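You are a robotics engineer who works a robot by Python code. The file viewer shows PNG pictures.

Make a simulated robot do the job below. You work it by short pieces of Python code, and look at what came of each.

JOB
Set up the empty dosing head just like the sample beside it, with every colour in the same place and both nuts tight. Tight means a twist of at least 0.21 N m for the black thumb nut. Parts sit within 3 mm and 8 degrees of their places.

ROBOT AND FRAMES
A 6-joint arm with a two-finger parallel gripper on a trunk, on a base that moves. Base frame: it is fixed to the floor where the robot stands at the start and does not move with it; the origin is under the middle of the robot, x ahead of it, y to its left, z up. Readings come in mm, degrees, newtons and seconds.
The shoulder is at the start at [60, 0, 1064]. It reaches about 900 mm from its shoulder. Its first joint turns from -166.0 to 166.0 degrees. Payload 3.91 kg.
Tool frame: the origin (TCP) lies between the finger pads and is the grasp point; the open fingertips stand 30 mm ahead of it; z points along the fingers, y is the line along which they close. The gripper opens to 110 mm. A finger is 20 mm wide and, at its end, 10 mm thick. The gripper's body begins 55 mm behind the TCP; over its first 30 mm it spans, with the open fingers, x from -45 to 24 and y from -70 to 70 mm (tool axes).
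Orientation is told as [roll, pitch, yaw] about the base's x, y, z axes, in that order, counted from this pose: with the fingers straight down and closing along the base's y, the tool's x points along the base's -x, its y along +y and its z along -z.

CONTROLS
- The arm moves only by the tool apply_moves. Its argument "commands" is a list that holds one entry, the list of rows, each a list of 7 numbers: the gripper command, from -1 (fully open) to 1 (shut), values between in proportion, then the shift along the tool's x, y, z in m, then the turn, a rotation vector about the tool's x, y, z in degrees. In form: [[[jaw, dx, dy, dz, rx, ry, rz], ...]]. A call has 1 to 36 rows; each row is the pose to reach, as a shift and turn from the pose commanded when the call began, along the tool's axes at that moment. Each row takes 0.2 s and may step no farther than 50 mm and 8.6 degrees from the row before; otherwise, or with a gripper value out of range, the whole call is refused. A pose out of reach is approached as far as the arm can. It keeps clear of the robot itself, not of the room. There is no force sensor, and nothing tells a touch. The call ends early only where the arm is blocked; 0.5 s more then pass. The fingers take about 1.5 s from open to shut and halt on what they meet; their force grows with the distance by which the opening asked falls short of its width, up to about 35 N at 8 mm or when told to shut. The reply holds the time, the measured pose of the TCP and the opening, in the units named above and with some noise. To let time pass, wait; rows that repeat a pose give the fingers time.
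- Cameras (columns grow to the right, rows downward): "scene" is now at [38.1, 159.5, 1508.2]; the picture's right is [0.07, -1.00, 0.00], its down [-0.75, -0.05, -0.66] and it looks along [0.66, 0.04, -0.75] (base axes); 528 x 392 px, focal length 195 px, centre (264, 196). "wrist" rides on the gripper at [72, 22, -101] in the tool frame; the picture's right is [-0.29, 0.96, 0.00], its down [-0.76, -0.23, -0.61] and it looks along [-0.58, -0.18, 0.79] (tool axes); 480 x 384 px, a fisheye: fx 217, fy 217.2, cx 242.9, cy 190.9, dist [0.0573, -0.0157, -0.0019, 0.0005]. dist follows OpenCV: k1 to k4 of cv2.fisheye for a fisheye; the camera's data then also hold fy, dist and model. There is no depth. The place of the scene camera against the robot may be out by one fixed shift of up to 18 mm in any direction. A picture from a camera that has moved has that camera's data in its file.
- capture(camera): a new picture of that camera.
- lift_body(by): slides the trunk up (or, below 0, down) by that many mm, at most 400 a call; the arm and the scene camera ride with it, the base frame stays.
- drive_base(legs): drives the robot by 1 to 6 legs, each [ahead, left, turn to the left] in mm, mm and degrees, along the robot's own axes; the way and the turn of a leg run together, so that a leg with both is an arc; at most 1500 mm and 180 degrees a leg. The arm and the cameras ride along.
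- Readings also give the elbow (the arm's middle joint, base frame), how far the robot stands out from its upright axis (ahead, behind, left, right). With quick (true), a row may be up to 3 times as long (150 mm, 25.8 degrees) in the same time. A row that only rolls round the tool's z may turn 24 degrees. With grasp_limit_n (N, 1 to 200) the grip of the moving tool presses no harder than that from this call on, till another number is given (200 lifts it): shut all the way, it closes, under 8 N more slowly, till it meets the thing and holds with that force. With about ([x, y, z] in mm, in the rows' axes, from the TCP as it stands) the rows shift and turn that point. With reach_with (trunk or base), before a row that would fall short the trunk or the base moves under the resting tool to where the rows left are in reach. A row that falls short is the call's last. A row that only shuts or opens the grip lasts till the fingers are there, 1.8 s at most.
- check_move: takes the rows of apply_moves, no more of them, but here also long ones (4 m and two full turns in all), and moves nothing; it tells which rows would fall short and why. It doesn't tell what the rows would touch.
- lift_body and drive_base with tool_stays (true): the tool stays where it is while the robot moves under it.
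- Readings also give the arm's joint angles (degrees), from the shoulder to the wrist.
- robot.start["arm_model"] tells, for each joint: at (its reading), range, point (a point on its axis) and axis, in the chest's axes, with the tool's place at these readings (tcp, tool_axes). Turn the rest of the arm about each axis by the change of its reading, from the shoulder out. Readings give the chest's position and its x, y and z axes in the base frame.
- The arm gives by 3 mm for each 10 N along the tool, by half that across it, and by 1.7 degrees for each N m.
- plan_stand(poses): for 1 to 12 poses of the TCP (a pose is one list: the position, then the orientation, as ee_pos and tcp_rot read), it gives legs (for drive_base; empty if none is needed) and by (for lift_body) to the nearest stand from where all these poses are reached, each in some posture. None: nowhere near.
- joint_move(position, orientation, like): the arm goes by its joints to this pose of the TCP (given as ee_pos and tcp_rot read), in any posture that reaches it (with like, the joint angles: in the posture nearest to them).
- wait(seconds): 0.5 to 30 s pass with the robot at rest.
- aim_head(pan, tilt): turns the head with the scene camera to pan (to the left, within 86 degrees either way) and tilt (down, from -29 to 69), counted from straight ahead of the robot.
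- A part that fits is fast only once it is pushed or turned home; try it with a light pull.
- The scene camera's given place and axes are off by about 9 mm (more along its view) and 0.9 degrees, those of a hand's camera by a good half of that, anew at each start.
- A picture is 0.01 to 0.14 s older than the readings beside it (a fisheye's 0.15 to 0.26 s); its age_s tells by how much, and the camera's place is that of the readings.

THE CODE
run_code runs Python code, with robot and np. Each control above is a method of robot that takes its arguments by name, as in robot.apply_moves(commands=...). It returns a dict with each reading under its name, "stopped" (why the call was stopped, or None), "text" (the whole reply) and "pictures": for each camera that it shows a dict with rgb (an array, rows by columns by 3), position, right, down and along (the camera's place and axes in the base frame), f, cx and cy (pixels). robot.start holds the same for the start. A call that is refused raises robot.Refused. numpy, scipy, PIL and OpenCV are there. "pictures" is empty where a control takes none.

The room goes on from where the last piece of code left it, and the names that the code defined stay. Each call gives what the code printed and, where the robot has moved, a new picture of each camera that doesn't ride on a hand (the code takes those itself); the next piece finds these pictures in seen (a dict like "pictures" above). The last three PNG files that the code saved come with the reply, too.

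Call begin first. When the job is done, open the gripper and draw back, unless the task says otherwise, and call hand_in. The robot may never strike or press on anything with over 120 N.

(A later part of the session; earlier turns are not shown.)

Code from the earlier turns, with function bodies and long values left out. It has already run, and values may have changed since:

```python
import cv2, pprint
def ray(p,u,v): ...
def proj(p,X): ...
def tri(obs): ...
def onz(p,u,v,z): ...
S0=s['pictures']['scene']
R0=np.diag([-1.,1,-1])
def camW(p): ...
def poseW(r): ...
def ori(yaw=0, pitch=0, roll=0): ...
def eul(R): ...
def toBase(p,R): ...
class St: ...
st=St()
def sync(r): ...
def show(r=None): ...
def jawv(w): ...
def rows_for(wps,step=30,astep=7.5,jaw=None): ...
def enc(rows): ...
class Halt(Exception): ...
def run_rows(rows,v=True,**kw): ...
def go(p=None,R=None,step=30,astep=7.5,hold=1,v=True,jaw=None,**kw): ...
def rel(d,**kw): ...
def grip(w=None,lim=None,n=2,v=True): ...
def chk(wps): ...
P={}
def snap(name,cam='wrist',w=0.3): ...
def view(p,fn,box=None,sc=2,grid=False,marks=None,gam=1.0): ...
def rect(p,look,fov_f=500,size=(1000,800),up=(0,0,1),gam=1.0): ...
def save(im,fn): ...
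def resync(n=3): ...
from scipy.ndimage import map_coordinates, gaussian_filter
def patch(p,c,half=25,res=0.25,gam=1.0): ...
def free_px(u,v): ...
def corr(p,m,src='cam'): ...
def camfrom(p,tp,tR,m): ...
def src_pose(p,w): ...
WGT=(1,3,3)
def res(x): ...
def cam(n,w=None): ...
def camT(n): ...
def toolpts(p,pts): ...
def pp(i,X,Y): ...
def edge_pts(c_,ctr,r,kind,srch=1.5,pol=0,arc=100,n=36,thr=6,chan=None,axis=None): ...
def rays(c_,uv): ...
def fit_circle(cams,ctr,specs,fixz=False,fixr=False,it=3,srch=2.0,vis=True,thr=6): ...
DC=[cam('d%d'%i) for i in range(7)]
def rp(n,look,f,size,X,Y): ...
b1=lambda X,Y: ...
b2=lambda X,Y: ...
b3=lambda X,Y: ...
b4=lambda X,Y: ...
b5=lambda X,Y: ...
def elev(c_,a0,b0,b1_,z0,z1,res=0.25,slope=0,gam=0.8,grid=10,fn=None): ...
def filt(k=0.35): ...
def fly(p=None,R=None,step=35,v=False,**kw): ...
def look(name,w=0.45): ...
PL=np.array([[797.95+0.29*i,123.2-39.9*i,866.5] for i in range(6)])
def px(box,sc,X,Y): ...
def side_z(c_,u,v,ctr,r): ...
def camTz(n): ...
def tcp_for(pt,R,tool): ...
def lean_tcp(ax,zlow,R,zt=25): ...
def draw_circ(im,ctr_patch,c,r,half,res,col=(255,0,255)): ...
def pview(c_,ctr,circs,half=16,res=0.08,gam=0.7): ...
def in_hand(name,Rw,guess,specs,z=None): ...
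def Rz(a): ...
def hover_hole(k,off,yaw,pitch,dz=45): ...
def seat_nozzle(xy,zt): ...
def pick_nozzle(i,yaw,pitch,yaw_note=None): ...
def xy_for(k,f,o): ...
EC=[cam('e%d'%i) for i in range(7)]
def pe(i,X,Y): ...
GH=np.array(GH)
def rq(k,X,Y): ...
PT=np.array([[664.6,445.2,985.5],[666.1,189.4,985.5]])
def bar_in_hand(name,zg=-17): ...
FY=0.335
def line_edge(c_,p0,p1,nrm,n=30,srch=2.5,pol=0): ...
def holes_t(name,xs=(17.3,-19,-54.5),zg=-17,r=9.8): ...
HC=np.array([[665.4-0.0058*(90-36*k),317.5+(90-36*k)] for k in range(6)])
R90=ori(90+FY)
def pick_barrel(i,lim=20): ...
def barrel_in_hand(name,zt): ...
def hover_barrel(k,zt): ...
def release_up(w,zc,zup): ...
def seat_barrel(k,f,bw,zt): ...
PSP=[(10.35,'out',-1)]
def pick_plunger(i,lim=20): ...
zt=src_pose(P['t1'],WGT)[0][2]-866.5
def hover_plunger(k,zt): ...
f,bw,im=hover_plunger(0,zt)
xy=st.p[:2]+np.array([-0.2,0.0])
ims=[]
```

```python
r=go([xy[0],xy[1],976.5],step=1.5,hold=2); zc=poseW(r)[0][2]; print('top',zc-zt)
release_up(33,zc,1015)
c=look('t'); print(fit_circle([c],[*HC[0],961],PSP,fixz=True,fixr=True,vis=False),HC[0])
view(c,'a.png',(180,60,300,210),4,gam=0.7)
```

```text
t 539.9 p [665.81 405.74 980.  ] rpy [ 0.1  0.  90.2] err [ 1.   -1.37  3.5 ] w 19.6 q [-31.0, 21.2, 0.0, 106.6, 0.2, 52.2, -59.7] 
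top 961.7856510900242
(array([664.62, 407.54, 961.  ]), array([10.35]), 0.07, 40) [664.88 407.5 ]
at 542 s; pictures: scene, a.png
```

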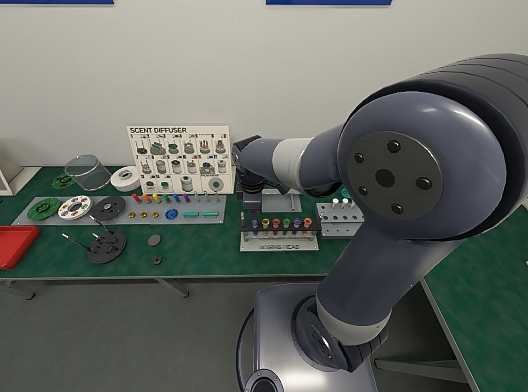

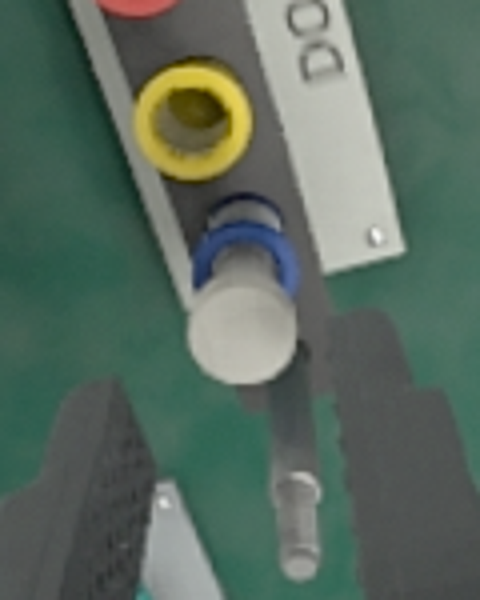

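```python
def do_plunger(k):
    pick_plunger(k); zt=src_pose(P['t1'],WGT)[0][2]-866.5
    fly([st.p[0],st.p[1],1110],step=30)
    fly([HC[k][0]+0.5,HC[k][1]-0.3,1110],R90,step=30)
    fly([HC[k][0]+0.5,HC[k][1]-0.3,928.5+zt+59+24],step=20)
    c=look('hv'); ct=camTz('hv')
    b2=fit_circle([ct],(0.5,0.3,-zt-52),[(6,'in',-1)],fixz=True,fixr=True,vis=False,srch=2.5,it=4,thr=3)
    f=fit_circle([c],[HC[k][0],HC[k][1],928.5],[(7.6,'in',0)],fixz=True,fixr=True,vis=False,thr=2)
    bw=c['pose'][0]+c['pose'][1]@R0@b2[0]
    tg=HC[k]+0.6*(f[0][:2]-HC[k]); d=tg-bw[:2]
    print('stem',b2[0],'bore',f[0],f[2:],'d',d); assert np.linalg.norm(d)<2.2
    xy=st.p[:2]+d; zs=961.3+zt; ims=[view(c,None,(205,90,275,200),3,gam=0.7)]
    for z,stp in ((zs+31,6),(zs+21,3),(zs+4,5)):
        r=go([xy[0],xy[1],z],step=stp,hold=2,v=False); e=poseW(r)[0]-st.p
        if e[2]>2.4:
            show(); look('t'); view('t','err.png',(190,70,290,210),5,gam=0.7); raise Halt('early contact')
    r=go([xy[0],xy[1],zs-2.8],step=2,hold=2); zc=poseW(r)[0][2]; print('top at',zc-zt)
    if abs(zc-zs)>2.2: raise Halt('height')
    release_up(33,zc,1015)
    c=look('t'); print('placed',fit_circle([c],[*HC[k],961.3],PSP,fixz=True,fixr=True,vis=False),HC[k])
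    ims.append(view(c,None,(190,50,330,215),2,gam=0.7))
    return np.hstack(ims)
save(np.hstack([do_plunger(k) for k in (1,2)]),'a.png')
```

```text
plunger (array([798.09,  82.43, 866.5 ]), array([10.35]), 0.11, 39) [798.24  83.3  866.5 ]
t 549.8 p [798.34  83.27 885.6 ] rpy [-0.1 -0.1 90.3] err [-0.2   0.59  1.1 ] w 33.5 q [18.2, 44.4, 0.0, 89.4, 0.2, 46.0, -108.8] 
t 551.6 p [799.27  84.19 884.9 ] rpy [-0.1  0.1 90.4] err [0.73 1.51 0.4 ] w 19.4 q [18.1, 44.5, 0.0, 89.3, 0.1, 46.1, -108.7] 
t 555.2 p [797.86  81.74 980.9 ] rpy [ 0.1  0.1 90.4] err [-0.68 -0.95  1.4 ] w 19.4 q [18.2, 34.4, 0.0, 85.8, 0.0, 59.8, -108.7] 
t0 (array([ -0.33,  -0.31, -18.  ]), array([10.35]), 0.11, 40)
t1 (array([ -0.32,   0.46, -18.  ]), array([10.35]), 0.2, 32)
t2 (array([ -0.23,   0.53, -18.  ]), array([10.35]), 0.16, 22)
stem [ -0.36   0.16 -70.  ] bore [664.78 370.44 928.5 ] (0.25, 40) d [-0.05  0.38]
t 566.7 p [666.28 371.44 979.1 ] rpy [ 0.   0.1 90.4] err [1.21 0.11 2.6 ] w 19.4 q [-25.7, 19.1, 0.0, 109.7, 0.0, 51.2, -64.8] 
top at 961.1029164509698
placed (array([665.2, 370.6, 961.3]), array([10.35]), 0.12, 40) [665.09 371.5 ]
plunger (array([798.69,  43.03, 866.5 ]), array([10.35]), 0.13, 40) [798.53  43.4  866.5 ]
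t 576.5 p [798.96  44.61 884.5 ] rpy [ 0.   0.1 90.4] err [-0.08  1.47  0.  ] w 33.4 q [22.7, 46.1, 0.0, 86.1, 0.0, 47.8, -113.2] 
t 578.4 p [798.88  44.49 884.8 ] rpy [-0.1  0.1 90.4] err [-0.16  1.35  0.3 ] w 19.2 q [22.7, 46.0, 0.0, 86.2, 0.1, 47.6, -113.3] 
t 581.9 p [799.52  43.91 979.9 ] rpy [-0.1  0.1 90.4] err [0.48 0.77 0.4 ] w 19.2 q [22.7, 36.1, 0.0, 83.0, 0.1, 60.8, -113.3] 
t0 (array([ -1.25,   0.39, -18.  ]), array([10.35]), 0.14, 38)
t1 (array([ -0.62,   0.38, -18.  ]), array([10.35]), 0.17, 31)
t2 (array([ -0.65,   0.32, -18.  ]), array([10.35]), 0.13, 34)
stem [ -0.72   0.48 -70.03] bore [664.92 335.43 928.5 ] (0.13, 40) d [-1.12  0.57]
t 593.8 p [665.69 335.47 977.4 ] rpy [-0.3 -0.1 90.3] err [ 0.42 -0.63  0.87] w 19.2 q [-20.1, 17.1, 0.0, 112.4, 0.0, 50.3, -70.4] 
top at 959.3684204129884
placed (array([665.16, 334.44, 961.3 ]), array([10.35]), 0.15, 40) [665.3 335.5]
at 596 s; pictures: scene, a.png
```

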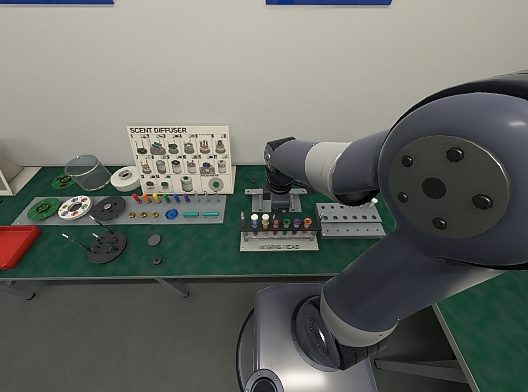

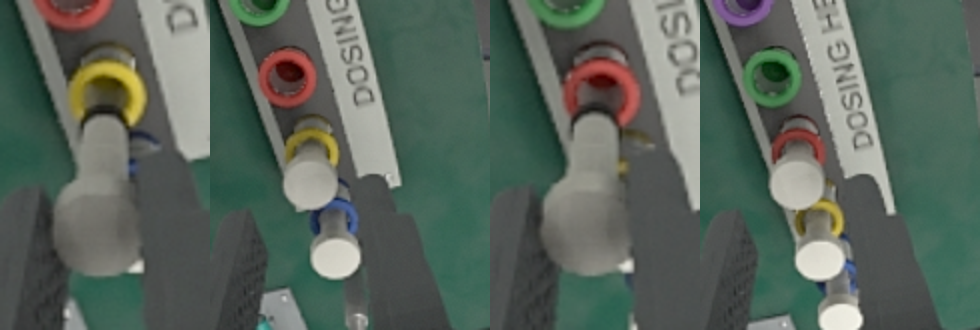

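```python
save(np.hstack([do_plunger(k) for k in (3,4,5)]),'a.png')
```

```text
plunger (array([797.75,   3.83, 866.5 ]), array([10.35]), 0.17, 39) [798.82   3.5  866.5 ]
t 603.8 p [799.6    2.56 883.8 ] rpy [-0.  -0.2 90.3] err [ 1.13 -1.17 -0.7 ] w 33.7 q [27.2, 48.0, 0.0, 82.2, 0.3, 49.8, -117.8] 
t 605.7 p [799.39   2.62 883.7 ] rpy [ 0.3 -0.3 90.3] err [ 0.91 -1.12 -0.8 ] w 19.6 q [27.1, 48.0, 0.0, 82.2, 0.1, 50.1, -117.7] 
t 609.1 p [798.91   3.84 978.9 ] rpy [ 0.3 -0.3 90.3] err [ 0.44  0.11 -0.6 ] w 19.6 q [27.1, 38.6, 0.0, 78.9, 0.1, 62.8, -117.7] 
t0 (array([  0.2 ,  -0.37, -18.  ]), array([10.35]), 0.11, 40)
t1 (array([  0.63,   0.19, -18.  ]), array([10.35]), 0.13, 32)
t2 (array([  0.74,   0.16, -18.  ]), array([10.35]), 0.23, 33)
stem [  0.15  -0.6  -69.59] bore [665.39 299.34 928.5 ] (0.21, 39) d [-1.44  0.19]
t 620.8 p [666.78 299.77 977.9 ] rpy [ 0.   0.  90.3] err [1.93 0.43 1.81] w 19.6 q [-13.6, 16.1, 0.0, 114.0, 0.1, 50.1, -76.9] 
top at 960.3052550808562
placed (array([665.92, 298.69, 961.3 ]), array([10.35]), 0.09, 40) [665.5 299.5]
plunger (array([798.14, -37.23, 866.5 ]), array([10.35]), 0.12, 37) [799.11 -36.4  866.5 ]
t 631.0 p [800.41 -37.91 885.5 ] rpy [ 0.1  0.  90.3] err [ 1.58 -0.93  1.  ] w 33.4 q [31.0, 50.1, 0.0, 77.6, -0.1, 52.4, -121.4] 
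t 633.0 p [800.45 -38.1  885.4 ] rpy [-0.1  0.  90.3] err [ 1.63 -1.12  0.9 ] w 19.9 q [31.1, 50.1, 0.0, 77.6, 0.0, 52.3, -121.5] 
t 636.4 p [799.96 -36.78 980.1 ] rpy [-0.1  0.  90.3] err [1.13 0.2  0.6 ] w 19.9 q [31.1, 41.1, 0.0, 74.4, 0.0, 64.4, -121.6] 
t0 (array([ -0.12,   0.28, -18.  ]), array([10.35]), 0.19, 39)
t1 (array([  0.22,   0.5 , -18.  ]), array([10.35]), 0.22, 30)
t2 (array([  0.29,   0.52, -18.  ]), array([10.35]), 0.17, 32)
stem [  0.51   0.47 -70.39] bore [664.69 262.62 928.5 ] (0.23, 37) d [-0.71 -0.82]
t 648.2 p [664.67 261.43 978.6 ] rpy [-0.1  0.1 90.4] err [-0.81 -1.05  1.71] w 19.9 q [-6.9, 15.0, 0.0, 115.1, 0.0, 49.8, -83.6] 
top at 960.2079203777233
placed (array([664.27, 262.82, 961.3 ]), array([10.35]), 0.1, 40) [665.71 263.5 ]
plunger (array([798.74, -77.6 , 866.5 ]), array([10.35]), 0.14, 37) [799.4 -76.3 866.5]
t 658.3 p [799.28 -76.55 884.5 ] rpy [ 0.1 -0.2 90.3] err [-0.05  0.66  0.  ] w 33.6 q [34.8, 52.8, 0.0, 72.2, 0.1, 55.2, -125.4] 
t 660.5 p [799.01 -76.71 884.8 ] rpy [-0.1 -0.3 90.4] err [-0.32  0.5   0.3 ] w 19.4 q [34.9, 52.7, 0.0, 72.4, 0.4, 55.0, -125.7] 
t 663.9 p [799.02 -78.15 979.5 ] rpy [ 0.  -0.3 90.3] err [-0.32 -0.93  0.  ] w 19.4 q [35.0, 44.2, 0.0, 68.9, 0.3, 66.9, -125.6] 
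t0 (array([ -0.12,   0.28, -18.  ]), array([10.35]), 0.17, 39)
t1 (array([ -0.28,   0.44, -18.  ]), array([10.35]), 0.2, 30)
t2 (array([ -0.19,   0.46, -18.  ]), array([10.35]), 0.16, 30)
stem [ -0.41  -0.27 -70.1 ] bore [665.47 227.78 928.5 ] (0.25, 40) d [-0.51  0.63]
t 675.8 p [664.92 226.26 978.6 ] rpy [-0.1 -0.2 90.4] err [-0.45 -1.63  2.  ] w 19.4 q [-0.1, 14.7, 0.0, 115.5, 0.2, 49.6, -90.6] 
top at 960.4970659211302
placed (array([666.59, 226.38, 961.3 ]), array([10.35]), 0.1, 40) [665.92 227.5 ]
at 678 s; pictures: scene, a.png
```

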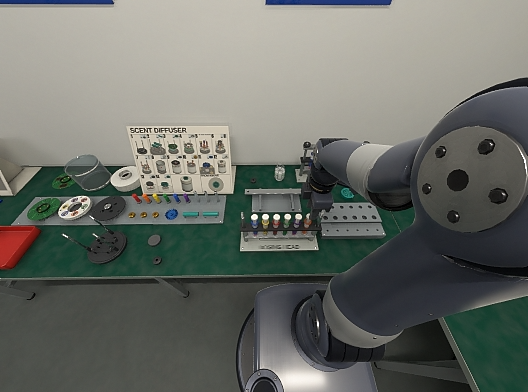

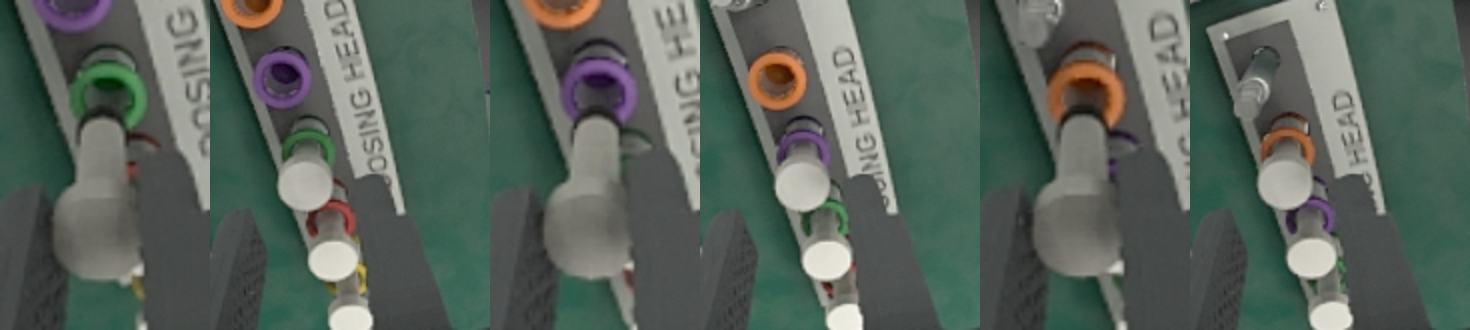

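```python
fly([st.p[0],st.p[1],1065]); grip(110,n=1,v=False)
fly((790,318,1065),ori(90))
Rv=ori(170,-35)
chk([((790,318,1065),ori(170)),((790,318,1065),Rv),((775,318,960),Rv)])
fly((790,318,1065),ori(170)); fly((790,318,1065),Rv)
fly((775,300,985),Rv,step=20,v=True); snap('v1')
fly((775,300,925),Rv,step=20,v=True); snap('v2')
elev(cam('v1'),664.5,477,157,770,1000,slope=0.0058,fn='a.png');elev(cam('v2'),664.5,477,157,770,1000,slope=0.0058,fn='b.png')
```

```text
every row is in reach
t 688.9 p [776.17 300.07 984.4 ] rpy [ -0.1 -35.2 170.3] err [ 1.17  0.07 -0.6 ] w 109.9 q [-5.9, 46.8, 0.0, 70.6, 9.0, 96.6, -166.2] 
t 690.1 p [774.03 299.09 924.3 ] rpy [ -0.1 -34.9 169.8] err [-0.97 -0.91 -0.7 ] w 109.9 q [-5.7, 52.2, 0.0, 72.8, 9.1, 88.9, -167.1]
at 690 s; pictures: scene, a.png, b.png
```

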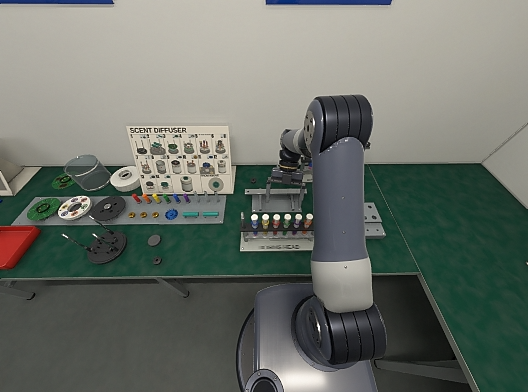

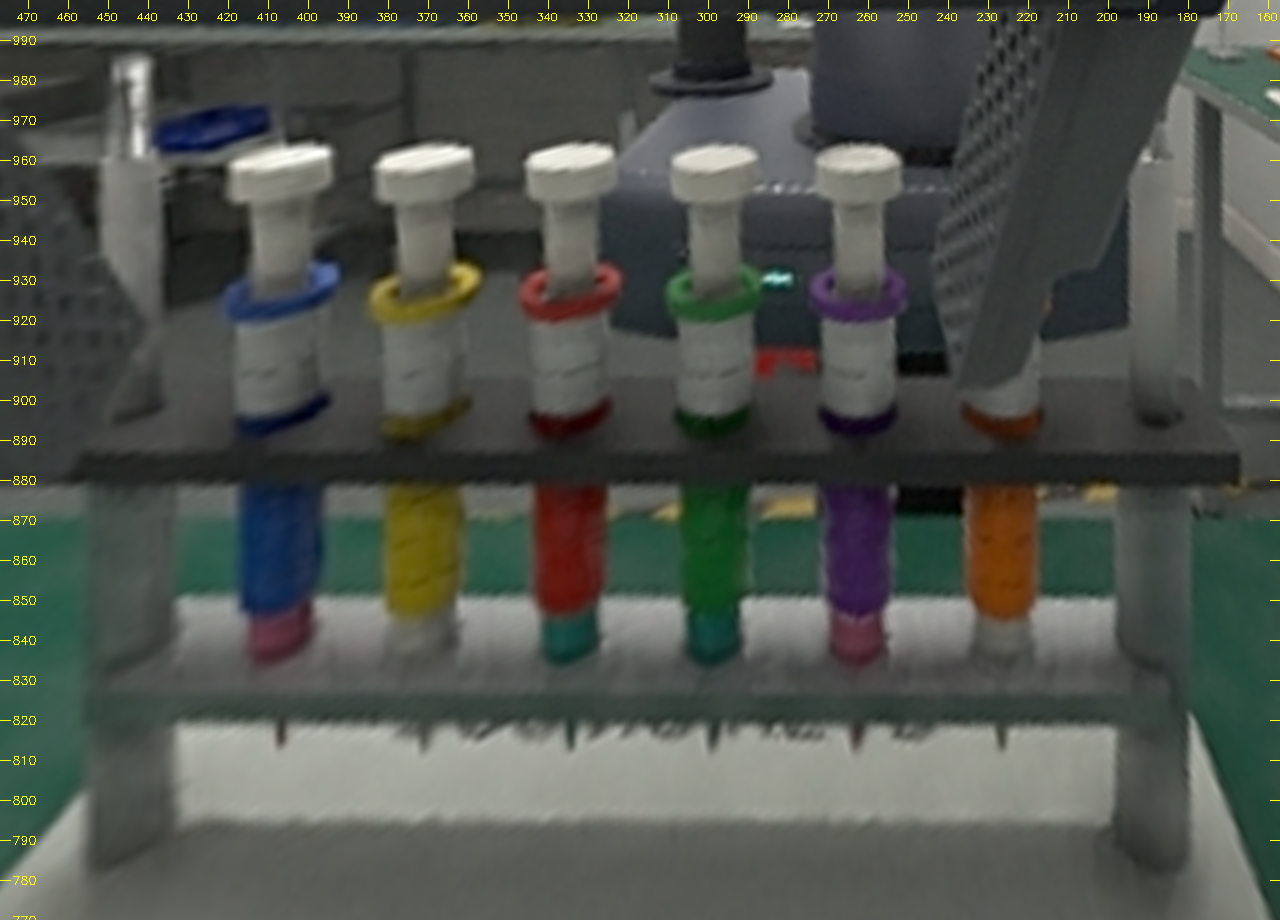

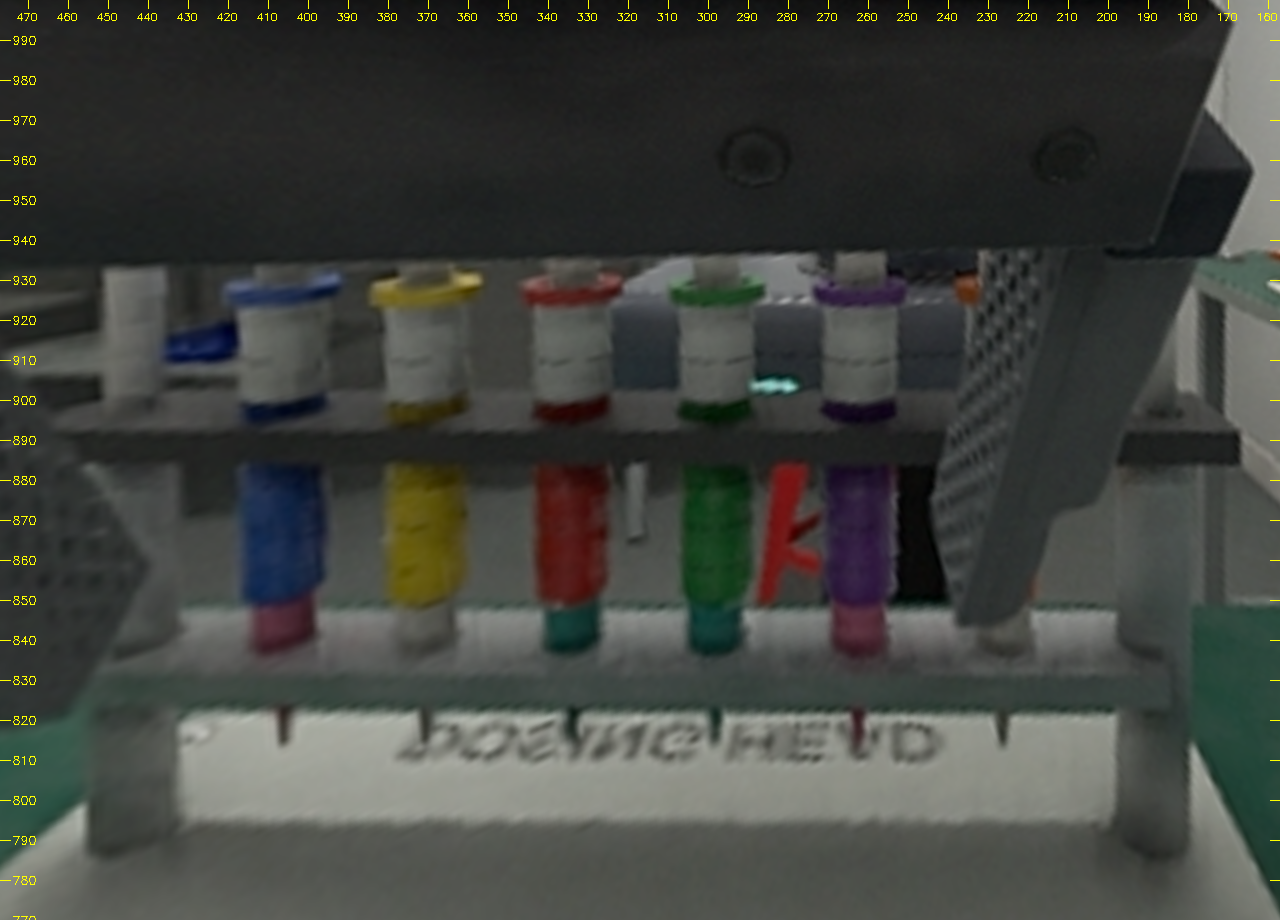

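```python
fly((790,300,1065),Rv); fly((850,318,1065),ori(170)); fly((900,318,1065),ori(90.55)); grip(46,n=1,v=False)
def holder_edge(c_): return line_edge(c_,(858,224,784),(878,224,784),(0,1,0),srch=4,n=20)
for i in (1,2,4,5):
    c_=EC[i]; e=holder_edge(c_)
    hs=[fit_circle([c_],g*[1,1,0]+[0,0,805],[(4.6,'all',1)],fixz=True,fixr=True,vis=False) for g in GH]
    print(i,e,[h[0][:2] if h else None for h in hs])
fly((900,400,930),step=25); c=look('t'); print('L',fit_circle([c],GH[0]*[1,1,0]+[0,0,805],[(4.6,'all',1)],fixz=True,vis=False),holder_edge(c))
a=pview(c,GH[0]*[1,1,0]+[0,0,805],[(GH[0],4.6)],half=20)
fly((901,255,930),step=25); c=look('t'); print('R',fit_circle([c],GH[1]*[1,1,0]+[0,0,805],[(4.6,'all',1)],fixz=True,vis=False),holder_edge(c))
b=pview(c,GH[1]*[1,1,0]+[0,0,805],[(GH[1],4.6)],half=20)
fly((900.6,318.7,865),step=25,v=True); c=look('t'); print(holder_edge(c))
print('edges',line_edge(c,(914.7,235,805),(914.0,310,805),(1,0,0)),line_edge(c,(886.7,235,805),(886.0,310,805),(1,0,0)))
save(np.hstack([a,b,cv2.resize(view(c,None,(120,0,360,240),2,gam=0.8),(501,501))]),'a.png')
```

```text
1 (np.float64(-0.01), np.float64(-10.61), np.float64(1.04)) [None, array([902.9, 191. ])]
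2 (np.float64(2.61), np.float64(3.88), np.float64(1.07)) [array([900.52, 446.69]), array([903.45, 191.18])]
4 (np.float64(0.46), np.float64(-2.77), np.float64(0.74)) [array([898.59, 446.47]), array([900.7 , 190.78])]
5 (np.float64(1.38), np.float64(0.38), np.float64(0.83)) [array([898.09, 446.26]), array([900.53, 191.83])]
L (array([898.98, 447.27, 805.  ]), array([4.7]), 0.07, 40) (np.float64(0.0), np.float64(0.0), np.float64(0.0))
R (array([900.56, 191.1 , 805.  ]), array([4.81]), 0.08, 40) (np.float64(3.42), np.float64(-0.88), np.float64(0.37))
t 703.7 p [901.24 319.38 864.8 ] rpy [ 0.3  0.2 90.8] err [ 0.64  0.68 -0.2 ] w 46.2 q [-10.0, 56.5, 0.0, 68.8, -0.3, 55.0, -80.7] 
(np.float64(-0.41), np.float64(29.21), np.float64(1.81))
edges (np.float64(-0.23), np.float64(0.17), np.float64(0.07)) (np.float64(-0.09), np.float64(0.14), np.float64(0.11))
at 704 s; pictures: scene, a.png
```

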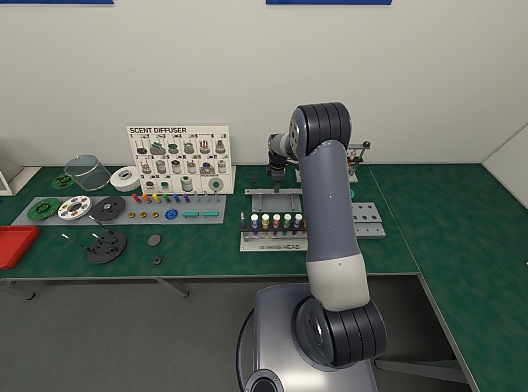

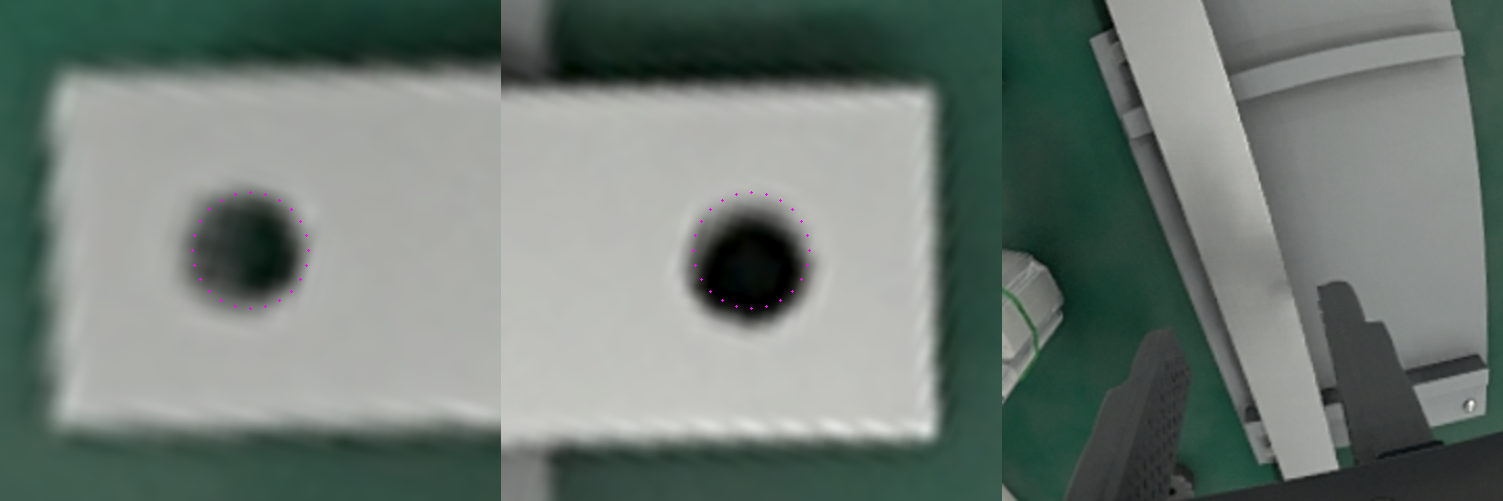

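```python
def prof(c_,z=797):
    bb=np.arange(235,262,0.1); aa=np.arange(858,878,1.0); Bm,Am=np.meshgrid(bb,aa)
    uv=proj(c_,np.stack([Am,Bm,np.full_like(Bm,z)],-1)).astype(np.float32)
    S=cv2.remap(c_['rgb'].astype(np.float32),uv[...,0],uv[...,1],cv2.INTER_CUBIC).mean((0,2)); g=np.gradient(gaussian_filter(S,3))
    return round(bb[np.argmax(g)],2),round(bb[np.argmin(g)],2)
for i in (4,5,2,1): print(i,prof(EC[i]))
print('now',prof(c))
go([900.5,318.9,822],step=8,hold=2); c1=look('k1'); print(prof(c1))
grip(None,lim=35,n=1); st.r=robot.wait(seconds=0.5); show(); c2=look('k2'); print(prof(c2),c2['pose'][0])
print('edges',line_edge(camTz('k2'),(-85,-13.5,-17),(-28,-13.5,-17),(0,1,0),srch=1.5),line_edge(camTz('k2'),(-85,14.5,-17),(-28,14.5,-17),(0,1,0),srch=1.5))
save(np.hstack([patch(x,(868,250,797),25,0.1,gam=0.8) for x in (EC[4],EC[5],c2)]),'a.png')
```

```text
4 (np.float64(241.7), np.float64(251.0))
5 (np.float64(242.3), np.float64(251.9))
2 (np.float64(241.8), np.float64(251.2))
1 (np.float64(242.1), np.float64(251.9))
now (np.float64(242.2), np.float64(251.5))
t 705.6 p [900.09 319.02 822.3 ] rpy [ 0.3  0.3 90.8] err [-0.41  0.12  0.3 ] w 46.2 q [-10.0, 61.0, 0.0, 68.7, -0.3, 50.5, -80.7] 
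(np.float64(242.0), np.float64(251.3))
t 706.4 p [899.66 319.13 822.5 ] rpy [-0.2  0.4 90.7] err [-0.84  0.23  0.5 ] w 27.8 q [-10.1, 60.8, 0.0, 69.1, -0.4, 50.0, -80.6] 
t 706.9 p [899.61 319.33 822.5 ] rpy [-0.1  0.2 90.8] err [-0.89  0.43  0.5 ] w 27.7 q [-10.1, 60.8, 0.0, 69.0, -0.4, 50.0, -80.6] 
(np.float64(241.3), np.float64(250.6)) [900.5  318.9  822.33]
edges (np.float64(0.42), np.float64(-0.41), np.float64(0.04)) (np.float64(0.13), np.float64(-0.16), np.float64(0.05))
at 707 s; pictures: scene, a.png
```

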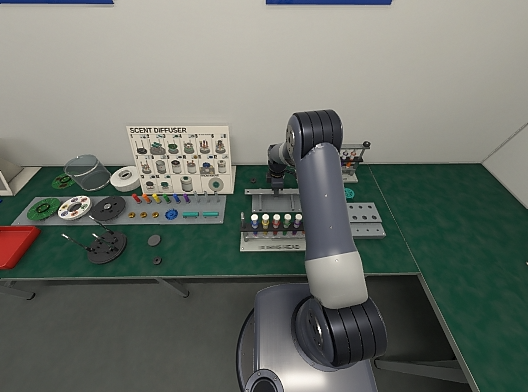

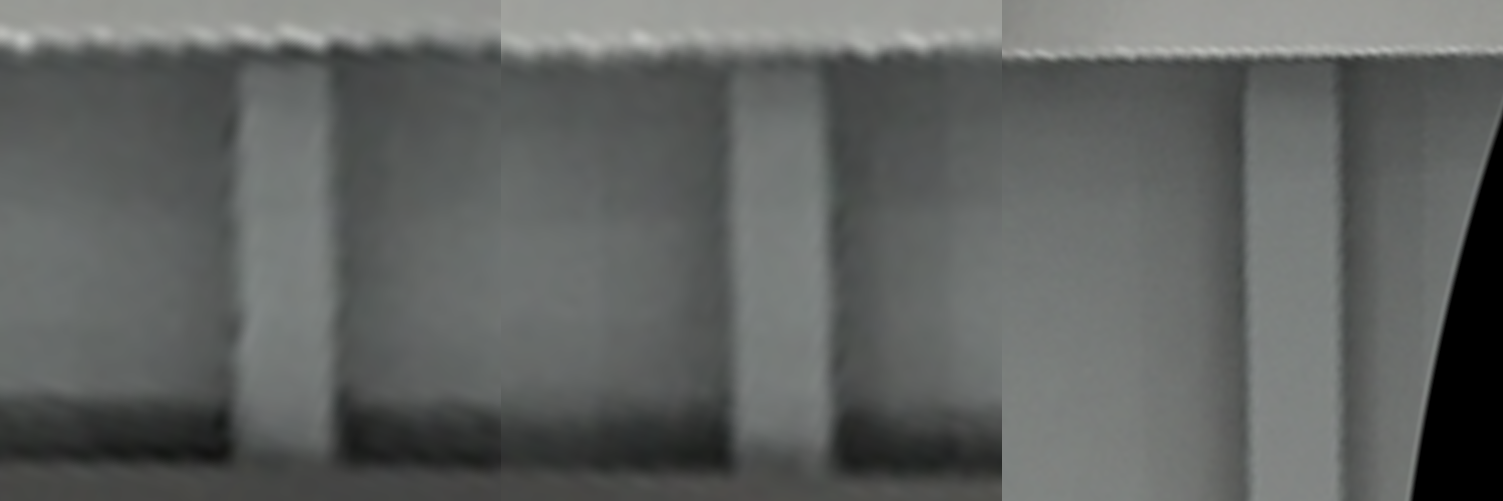

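```python
rel((0,0,20),step=4,hold=0,v=False); rel((0,0,60),step=15,hold=2); look('k3')
def gedges(n): return line_edge(camTz(n),(-85,-13.5,-17),(-28,-13.5,-17),(0,1,0),srch=1.5),line_edge(camTz(n),(-85,14.5,-17),(-28,14.5,-17),(0,1,0),srch=1.5)
print(gedges('k3'))
fly([st.p[0],st.p[1],1060],step=20)
fly([695,270,1060],ori(90+FY),step=20)
fly([695,270,1025],step=10,v=True); c=look('k4'); print(gedges('k4'))
print('stud',fit_circle([c],PT[1],[(3.9,'out',0)],fixz=True,fixr=True,vis=False,srch=1.5),PT[1])
for k in (5,4,3):
    print(k,fit_circle([c],[*HC[k],961],PSP,fixz=True,fixr=True,vis=False),HC[k])
a=pview(c,PT[1],[(PT[1],4)],half=20)
fly([695,318,1025],step=10,v=True); c=look('k5')
for k in (5,4,3,2):
    print(k,fit_circle([c],[*HC[k],961],PSP,fixz=True,fixr=True,vis=False),HC[k])
print('black edge',line_edge(c,(649.9,235,897),(649.3,340,897),(1,0,0)),eul(c['pose'][1]))
save(np.hstack([a,cv2.resize(view(c,None,(120,0,360,240),2,gam=0.8),(501,501))]),'a.png')
```

```text
t 709.8 p [899.93 319.3  903.7 ] rpy [-0.1  0.5 90.9] err [-0.57  0.4   1.7 ] w 27.7 q [-10.1, 52.3, 0.0, 69.0, -0.4, 58.6, -80.6] 
((np.float64(0.36), np.float64(-0.42), np.float64(0.05)), (np.float64(0.03), np.float64(-0.35), np.float64(0.09)))
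t 716.1 p [ 693.82  270.4  1026.4 ] rpy [-0.3 -0.2 90.3] err [-1.18  0.4   1.4 ] w 27.7 q [-7.6, 13.3, 0.0, 106.7, 0.2, 59.8, -82.9] 
((np.float64(0.36), np.float64(-0.36), np.float64(0.05)), (np.float64(0.03), np.float64(-0.23), np.float64(0.1)))
stud (array([667.37, 189.45, 985.5 ]), array([3.9]), 0.35, 40) [666.1 189.4 985.5]
5 (array([667.89, 226.28, 961.  ]), array([10.35]), 0.06, 40) [665.92 227.5 ]
4 (array([667.04, 261.91, 961.  ]), array([10.35]), 0.08, 40) [665.71 263.5 ]
3 (array([667.17, 298.28, 961.  ]), array([10.35]), 0.1, 18) [665.5 299.5]
t 717.6 p [ 694.42  319.37 1024.8 ] rpy [-0.3 -0.2 90.3] err [-0.58  1.37 -0.2 ] w 27.7 q [-15.7, 14.9, 0.0, 104.9, 0.1, 59.9, -74.8] 
5 (array([667.  , 227.65, 961.  ]), array([10.35]), 0.08, 20) [665.92 227.5 ]
4 (array([666.1 , 262.56, 961.  ]), array([10.35]), 0.09, 40) [665.71 263.5 ]
3 (array([665.87, 298.18, 961.  ]), array([10.35]), 0.09, 40) [665.5 299.5]
2 (array([664.8 , 334.32, 961.  ]), array([10.35]), 0.08, 28) [665.3 335.5]
black edge (np.float64(0.27), np.float64(-0.24), np.float64(0.21)) [-0.24 -0.17 90.32]
at 718 s; pictures: scene, a.png
```

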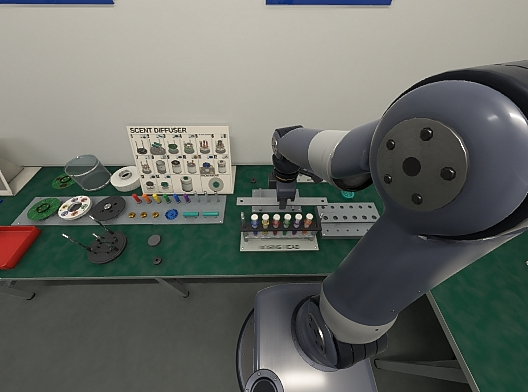

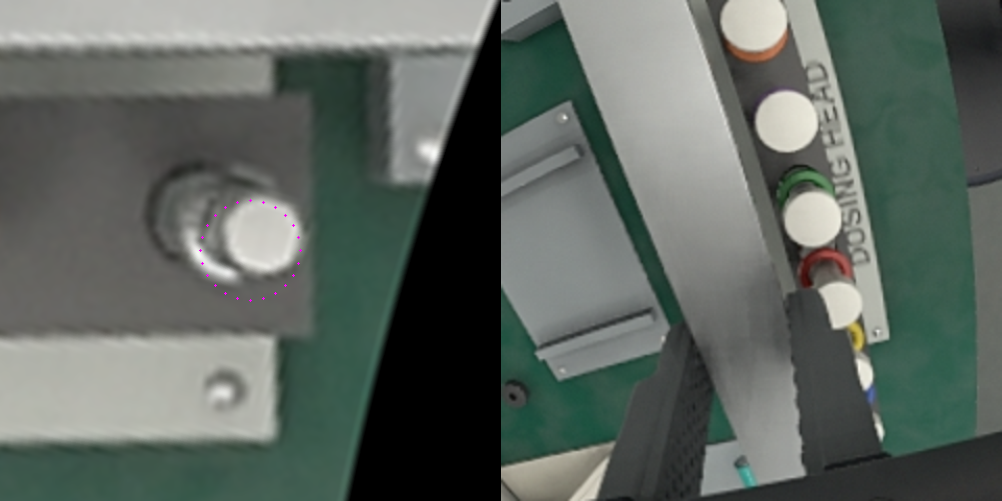

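```python
RB=ori(90+FY+0.3)
go([665.8,317.4,1018],RB,step=5,hold=2); c=look('k6'); print(gedges('k6'))
print('base edge now',line_edge(c,(621,235,787),(620.4,340,787),(1,0,0),srch=3),'ref',[line_edge(DC[i],(621,235,787),(620.4,340,787),(1,0,0),srch=3) for i in (2,3,6)],eul(c['pose'][1]))
ims=[]
for z in (1012,1008.5,1005,1000):
    r=go([665.8,317.4,z],step=2,hold=2); look('t'); e=gedges('t'); print(e)
    ims.append(view('t',None,(150,0,330,240),2,gam=0.7))
    if poseW(r)[0][2]-z>2.2 or abs(e[0][0]-0.36)>0.35: print('touch?'); break
save(np.hstack(ims),'a.png')
```

```text
t 719.3 p [ 665.86  317.49 1018.  ] rpy [ 0.3 -0.1 90.3] err [0.06 0.09 0.  ] w 27.7 q [-16.8, 11.8, 0.0, 110.1, 0.2, 58.3, -73.7] 
((np.float64(0.35), np.float64(-0.39), np.float64(0.05)), (np.float64(0.02), np.float64(-0.24), np.float64(0.11)))
base edge now (np.float64(-0.01), np.float64(-0.32), np.float64(0.15)) ref [(np.float64(0.46), np.float64(-0.12), np.float64(0.07)), (np.float64(0.07), np.float64(-0.21), np.float64(0.09)), (np.float64(-0.73), np.float64(0.07), np.float64(0.14))] [ 0.16 -0.05 90.45]
t 720.4 p [ 665.12  317.12 1012.2 ] rpy [ 0.3 -0.1 90.3] err [-0.68 -0.28  0.2 ] w 27.7 q [-16.8, 12.4, 0.0, 110.6, 0.2, 57.1, -73.8] 
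((np.float64(0.35), np.float64(-0.41), np.float64(0.05)), (np.float64(0.04), np.float64(-0.18), np.float64(0.09)))
t 721.3 p [ 665.27  319.2  1008.5 ] rpy [ 0.3  0.  90.4] err [-0.53  1.8   0.  ] w 27.7 q [-17.0, 12.9, 0.0, 110.9, 0.1, 56.4, -73.7] 
((np.float64(0.35), np.float64(-0.39), np.float64(0.05)), (np.float64(0.04), np.float64(-0.2), np.float64(0.1)))
t 722.2 p [ 665.81  317.68 1004.5 ] rpy [ 0.2  0.  90.4] err [ 0.01  0.28 -0.5 ] w 27.7 q [-17.0, 13.2, 0.0, 111.2, 0.1, 55.7, -73.6] 
((np.float64(0.35), np.float64(-0.4), np.float64(0.06)), (np.float64(0.03), np.float64(-0.2), np.float64(0.09)))
t 723.3 p [664.96 317.39 999.6 ] rpy [ 0.3 -0.1 90.3] err [-0.84 -0.01 -0.4 ] w 27.7 q [-16.8, 13.8, 0.0, 111.5, 0.2, 54.9, -73.9] 
((np.float64(0.34), np.float64(-0.4), np.float64(0.05)), (np.float64(0.06), np.float64(-0.12), np.float64(0.08)))
at 723 s; pictures: scene, a.png
```

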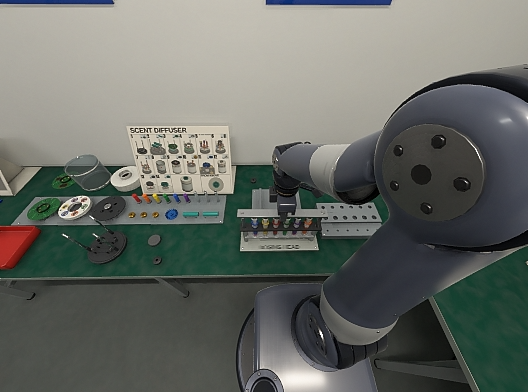

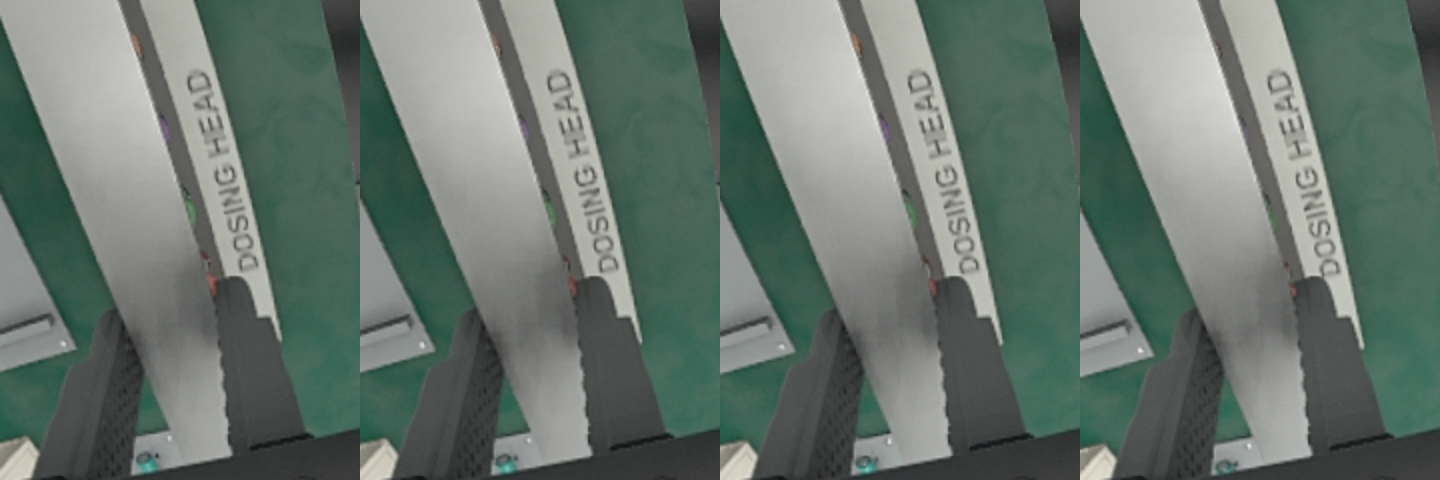

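```python
for z in (991,987,984):
    r=go([665.8,317.4,z],step=2.5,hold=2); look('t'); e=gedges('t'); print(e)
zc=poseW(r)[0][2]
release_up(46,zc,1060)
fly([690,318,1060],ori(0)); snap('m4'); view('m4','a.png',(80,0,400,200),3.5,gam=0.8)
grip(60,n=1,v=False)
NU=np.array([981.6,426,795.])
chk([((960,400,1000),ori(0)),((981,426,830),ori(0)),((981,426,830),ori(90))])
fly((900,400,1060),ori(0))
fly((960,410,880),ori(0),step=25,v=True); snap('u0')
fly((940,400,850),ori(0,-30),step=20,v=True); snap('u1')
fly((960,400,880),ori(60,0),step=20,v=True); snap('u2')
save(np.hstack([rect(cam(n),NU-[0,0,8],1500,(500,500),gam=0.55)['rgb'] for n in ('u0','u1','u2')]),'b.png')
```

```text
t 724.6 p [664.73 317.96 991.3 ] rpy [ 0.3 -0.1 90.3] err [-1.07  0.56  0.3 ] w 27.7 q [-16.8, 15.0, 0.0, 112.2, 0.2, 53.0, -73.8] 
((np.float64(0.33), np.float64(-0.37), np.float64(0.05)), (np.float64(0.06), np.float64(-0.21), np.float64(0.08)))
t 725.5 p [665.72 318.59 986.9 ] rpy [ 0.   0.2 90.4] err [-0.08  1.19 -0.1 ] w 27.7 q [-17.0, 15.4, 0.0, 112.5, -0.1, 52.3, -73.5] 
((np.float64(0.29), np.float64(-0.35), np.float64(0.04)), (np.float64(0.04), np.float64(-0.18), np.float64(0.06)))
t 726.4 p [665.64 318.47 986.6 ] rpy [ 0.3  0.1 90.6] err [-0.16  1.07  2.6 ] w 27.7 q [-17.0, 15.5, 0.0, 112.4, -0.1, 52.3, -73.6] 
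((np.float64(0.28), np.float64(-0.34), np.float64(0.04)), (np.float64(0.03), np.float64(-0.09), np.float64(0.07)))
every row is in reach
t 737.4 p [959.75 411.39 880.  ] rpy [ 0.2 -0.2  0.2] err [-0.25  1.39  0.  ] w 59.8 q [-17.3, 66.1, 0.0, 45.6, 0.2, 68.0, 16.8] 
t 738.7 p [941.21 402.09 851.3 ] rpy [ -0.2 -29.9  -0.1] err [1.21 2.09 1.3 ] w 59.8 q [-20.5, 56.7, 0.0, 78.4, -32.1, 19.3, 48.6] 
t 741.2 p [960.39 401.5  880.4 ] rpy [ 0.1  0.1 59.9] err [0.39 1.5  0.4 ] w 59.8 q [-16.4, 65.7, 0.0, 46.4, 0.1, 68.0, -43.8]
at 741 s; pictures: scene, a.png, b.png
```

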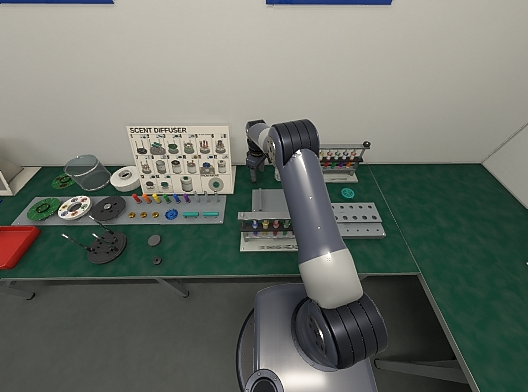

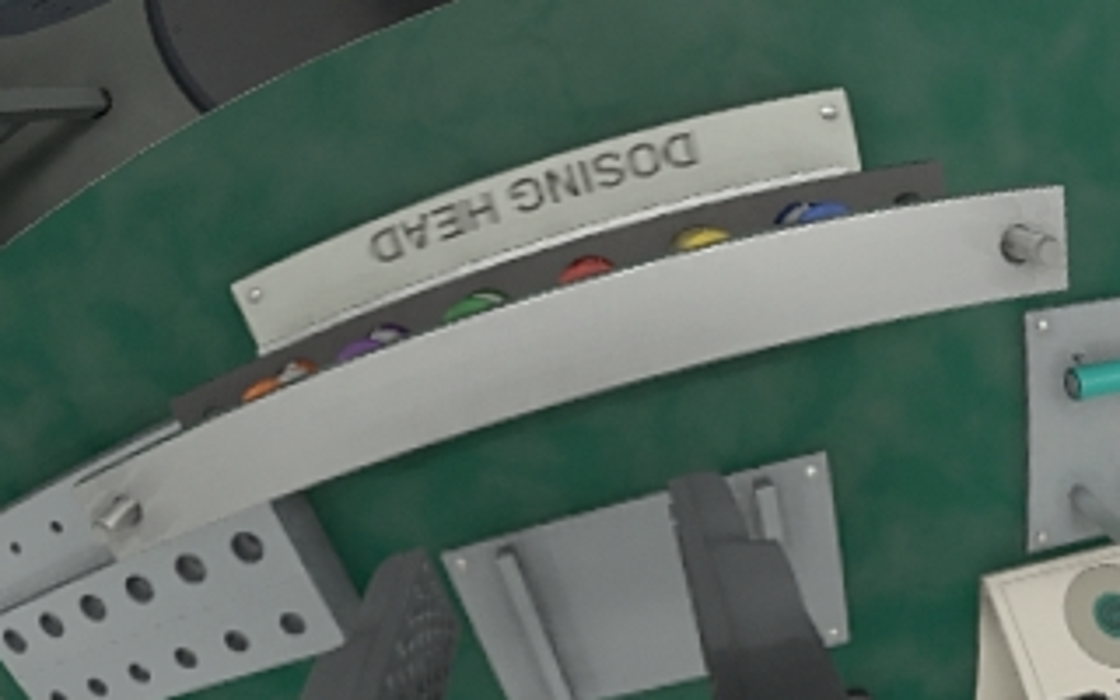

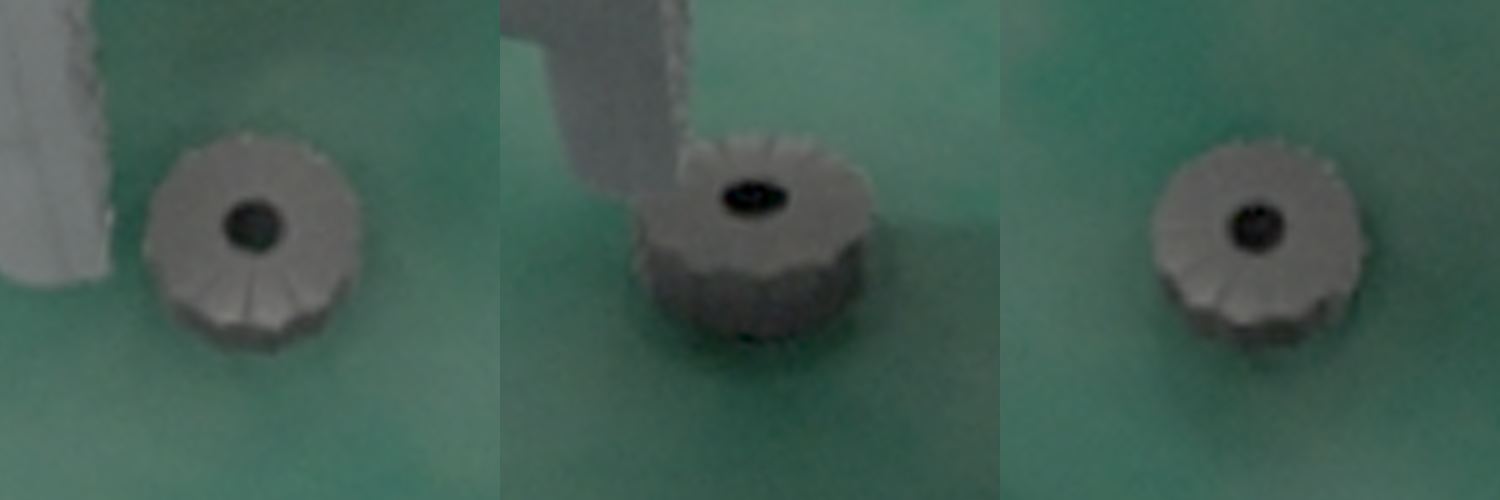

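```python
UC=[cam(n) for n in ('u0','u1','u2')]
def ru(k,X,Y):
    c=UC[k]; v=rect(c,NU-[0,0,8],1500,(4,4)); v['cx'],v['cy']=250,250
    o,d=ray(v,X,Y); return (c,*proj(c,o+d*100))
t=tri([ru(0,254,225),ru(1,255,197),ru(2,257,227)]);print(t)
o=fit_circle(UC,t[0],[(4.2,'all',1)],vis=False,thr=2);print(o)
print(fit_circle(UC,o[0],[(15,'out',0)],vis=False,thr=2,fixz=True))
print('knob lower edge',side_z(*ru(1,252,338),o[0],15))
print('poster corner',onz(EC[3],*px((40,0),3.5,1022,340),780),onz(EC[3],*px((40,0),3.5,1047,700),780))
print('poster top',tri([(P['s1'],233.5,124.5),(P['g1'],243.8,210.5),(camW(S0),253.5,97.5)]))
view('u2','a.png',sc=2,gam=0.8)
```

```text
(array([981.91, 425.28, 794.54]), [0.3, 0.3, 0.3])
(array([981.68, 425.39, 794.6 ]), array([4.12]), 0.18, 112)
(array([981.97, 425.35, 794.6 ]), array([14.24]), 0.21, 107)
knob lower edge [966.68 425.71 785.49]
poster corner [905.77 519.74 780.  ] [1095.42  521.07  780.  ]
poster top (array([1070.97,  533.27, 1048.94]), [9.0, 7.6, 1.4])
at 741 s; pictures: a.png
```

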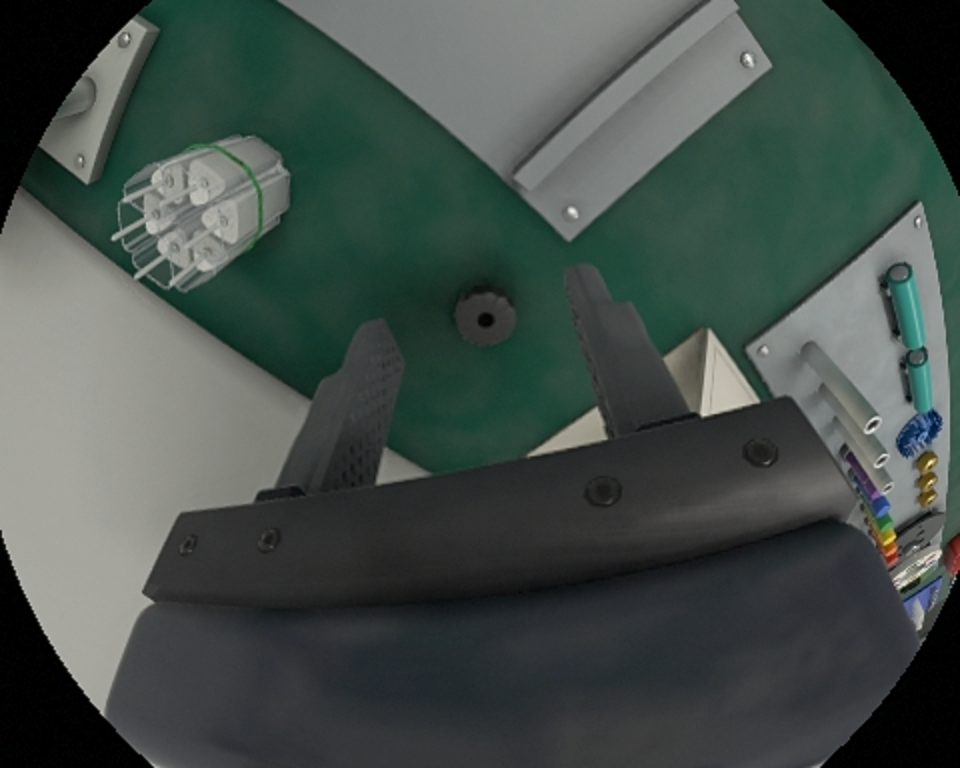

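```python
NU=np.array([981.8,425.35,794.6])
USP=[(4.15,'all',1)]
def pick_nut(NU,yaw):
    grip(46,n=1,v=False)
    fly([NU[0],NU[1],NU[2]+55],ori(yaw),step=20,v=True)
    c=look('t'); f=fit_circle([c],NU,USP,fixz=True,fixr=True,vis=False,thr=2); print('nut',f,NU)
    xy=f[0][:2]-(Rz(yaw)@[0,0.45,0])[:2]; assert np.linalg.norm(xy-NU[:2])<2.5
    go([xy[0],xy[1],NU[2]+19],step=6,hold=2); look('t0',0.3)
    print('before',fit_circle([camTz('t0')],(0,0.5,-19),USP,fixz=True,fixr=True,vis=False,thr=2))
    grip(None,lim=25,n=1,v=False); st.r=robot.wait(seconds=0.5); show(); look('t1',0.1)
    zt=src_pose(P['t1'],WGT)[0][2]-NU[2]
    rel((0,0,15),step=4,hold=0,v=False); rel((0,0,45),step=12,hold=2); look('t2')
    for n in ('t1','t2'): o=fit_circle([camTz(n)],(0,0.5,-zt),USP,fixz=True,fixr=True,vis=False,thr=2); print(n,o)
    return zt,o[0],np.hstack([view(camTz(x),None,(190,110,290,210),5,gam=0.6,marks=[(0,.5,-zt)]) for x in ('t0','t1','t2')])
fly((965,410,880),ori(90))
zt,noff,im=pick_nut(NU,90); save(im,'a.png')
```

```text
t 744.1 p [982.3  425.25 849.6 ] rpy [ 0.1  0.  90.2] err [ 0.5 -0.1  0. ] w 45.4 q [-17.9, 73.4, 0.0, 36.0, 0.1, 70.5, -72.5] 
nut None [981.8  425.35 794.6 ]
Traceback (most recent call last):
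  File "code60", line 17, in <module>
    zt,noff,im=pick_nut(NU,90); save(im,'a.png')
               ~~~~~~~~^^^^^^^
  File "code60", line 8, in pick_nut
    xy=f[0][:2]-(Rz(yaw)@[0,0.45,0])[:2]; assert np.linalg.norm(xy-NU[:2])<2.5
       ~^^^
TypeError: 'NoneType' object is not subscriptable
at 745 s; pictures: scene
```

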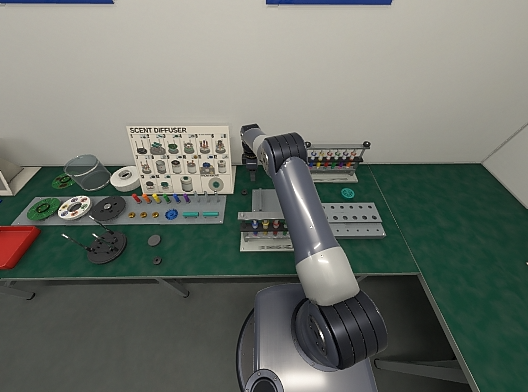

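```python
c=P['t']['look']
save(np.hstack([view(c,None,(180,80,300,200),5,gam=0.5,marks=[NU]),cv2.resize(pview(c,NU,[(NU,4.15),(NU,14.5)],half=22,gam=0.5),(600,600))]),'a.png')
print(fit_circle([c],NU,[(14.3,'out',0)],fixz=True,fixr=True,vis=False,thr=1),fit_circle([c],NU,[(4.15,'all',0)],fixz=True,fixr=True,vis=False,thr=0.5))
```

```text
(array([981.38, 425.67, 794.6 ]), array([14.3]), 0.44, 32) (array([983.38, 424.44, 794.6 ]), array([4.15]), 0.56, 39)
at 745 s; pictures: a.png
```

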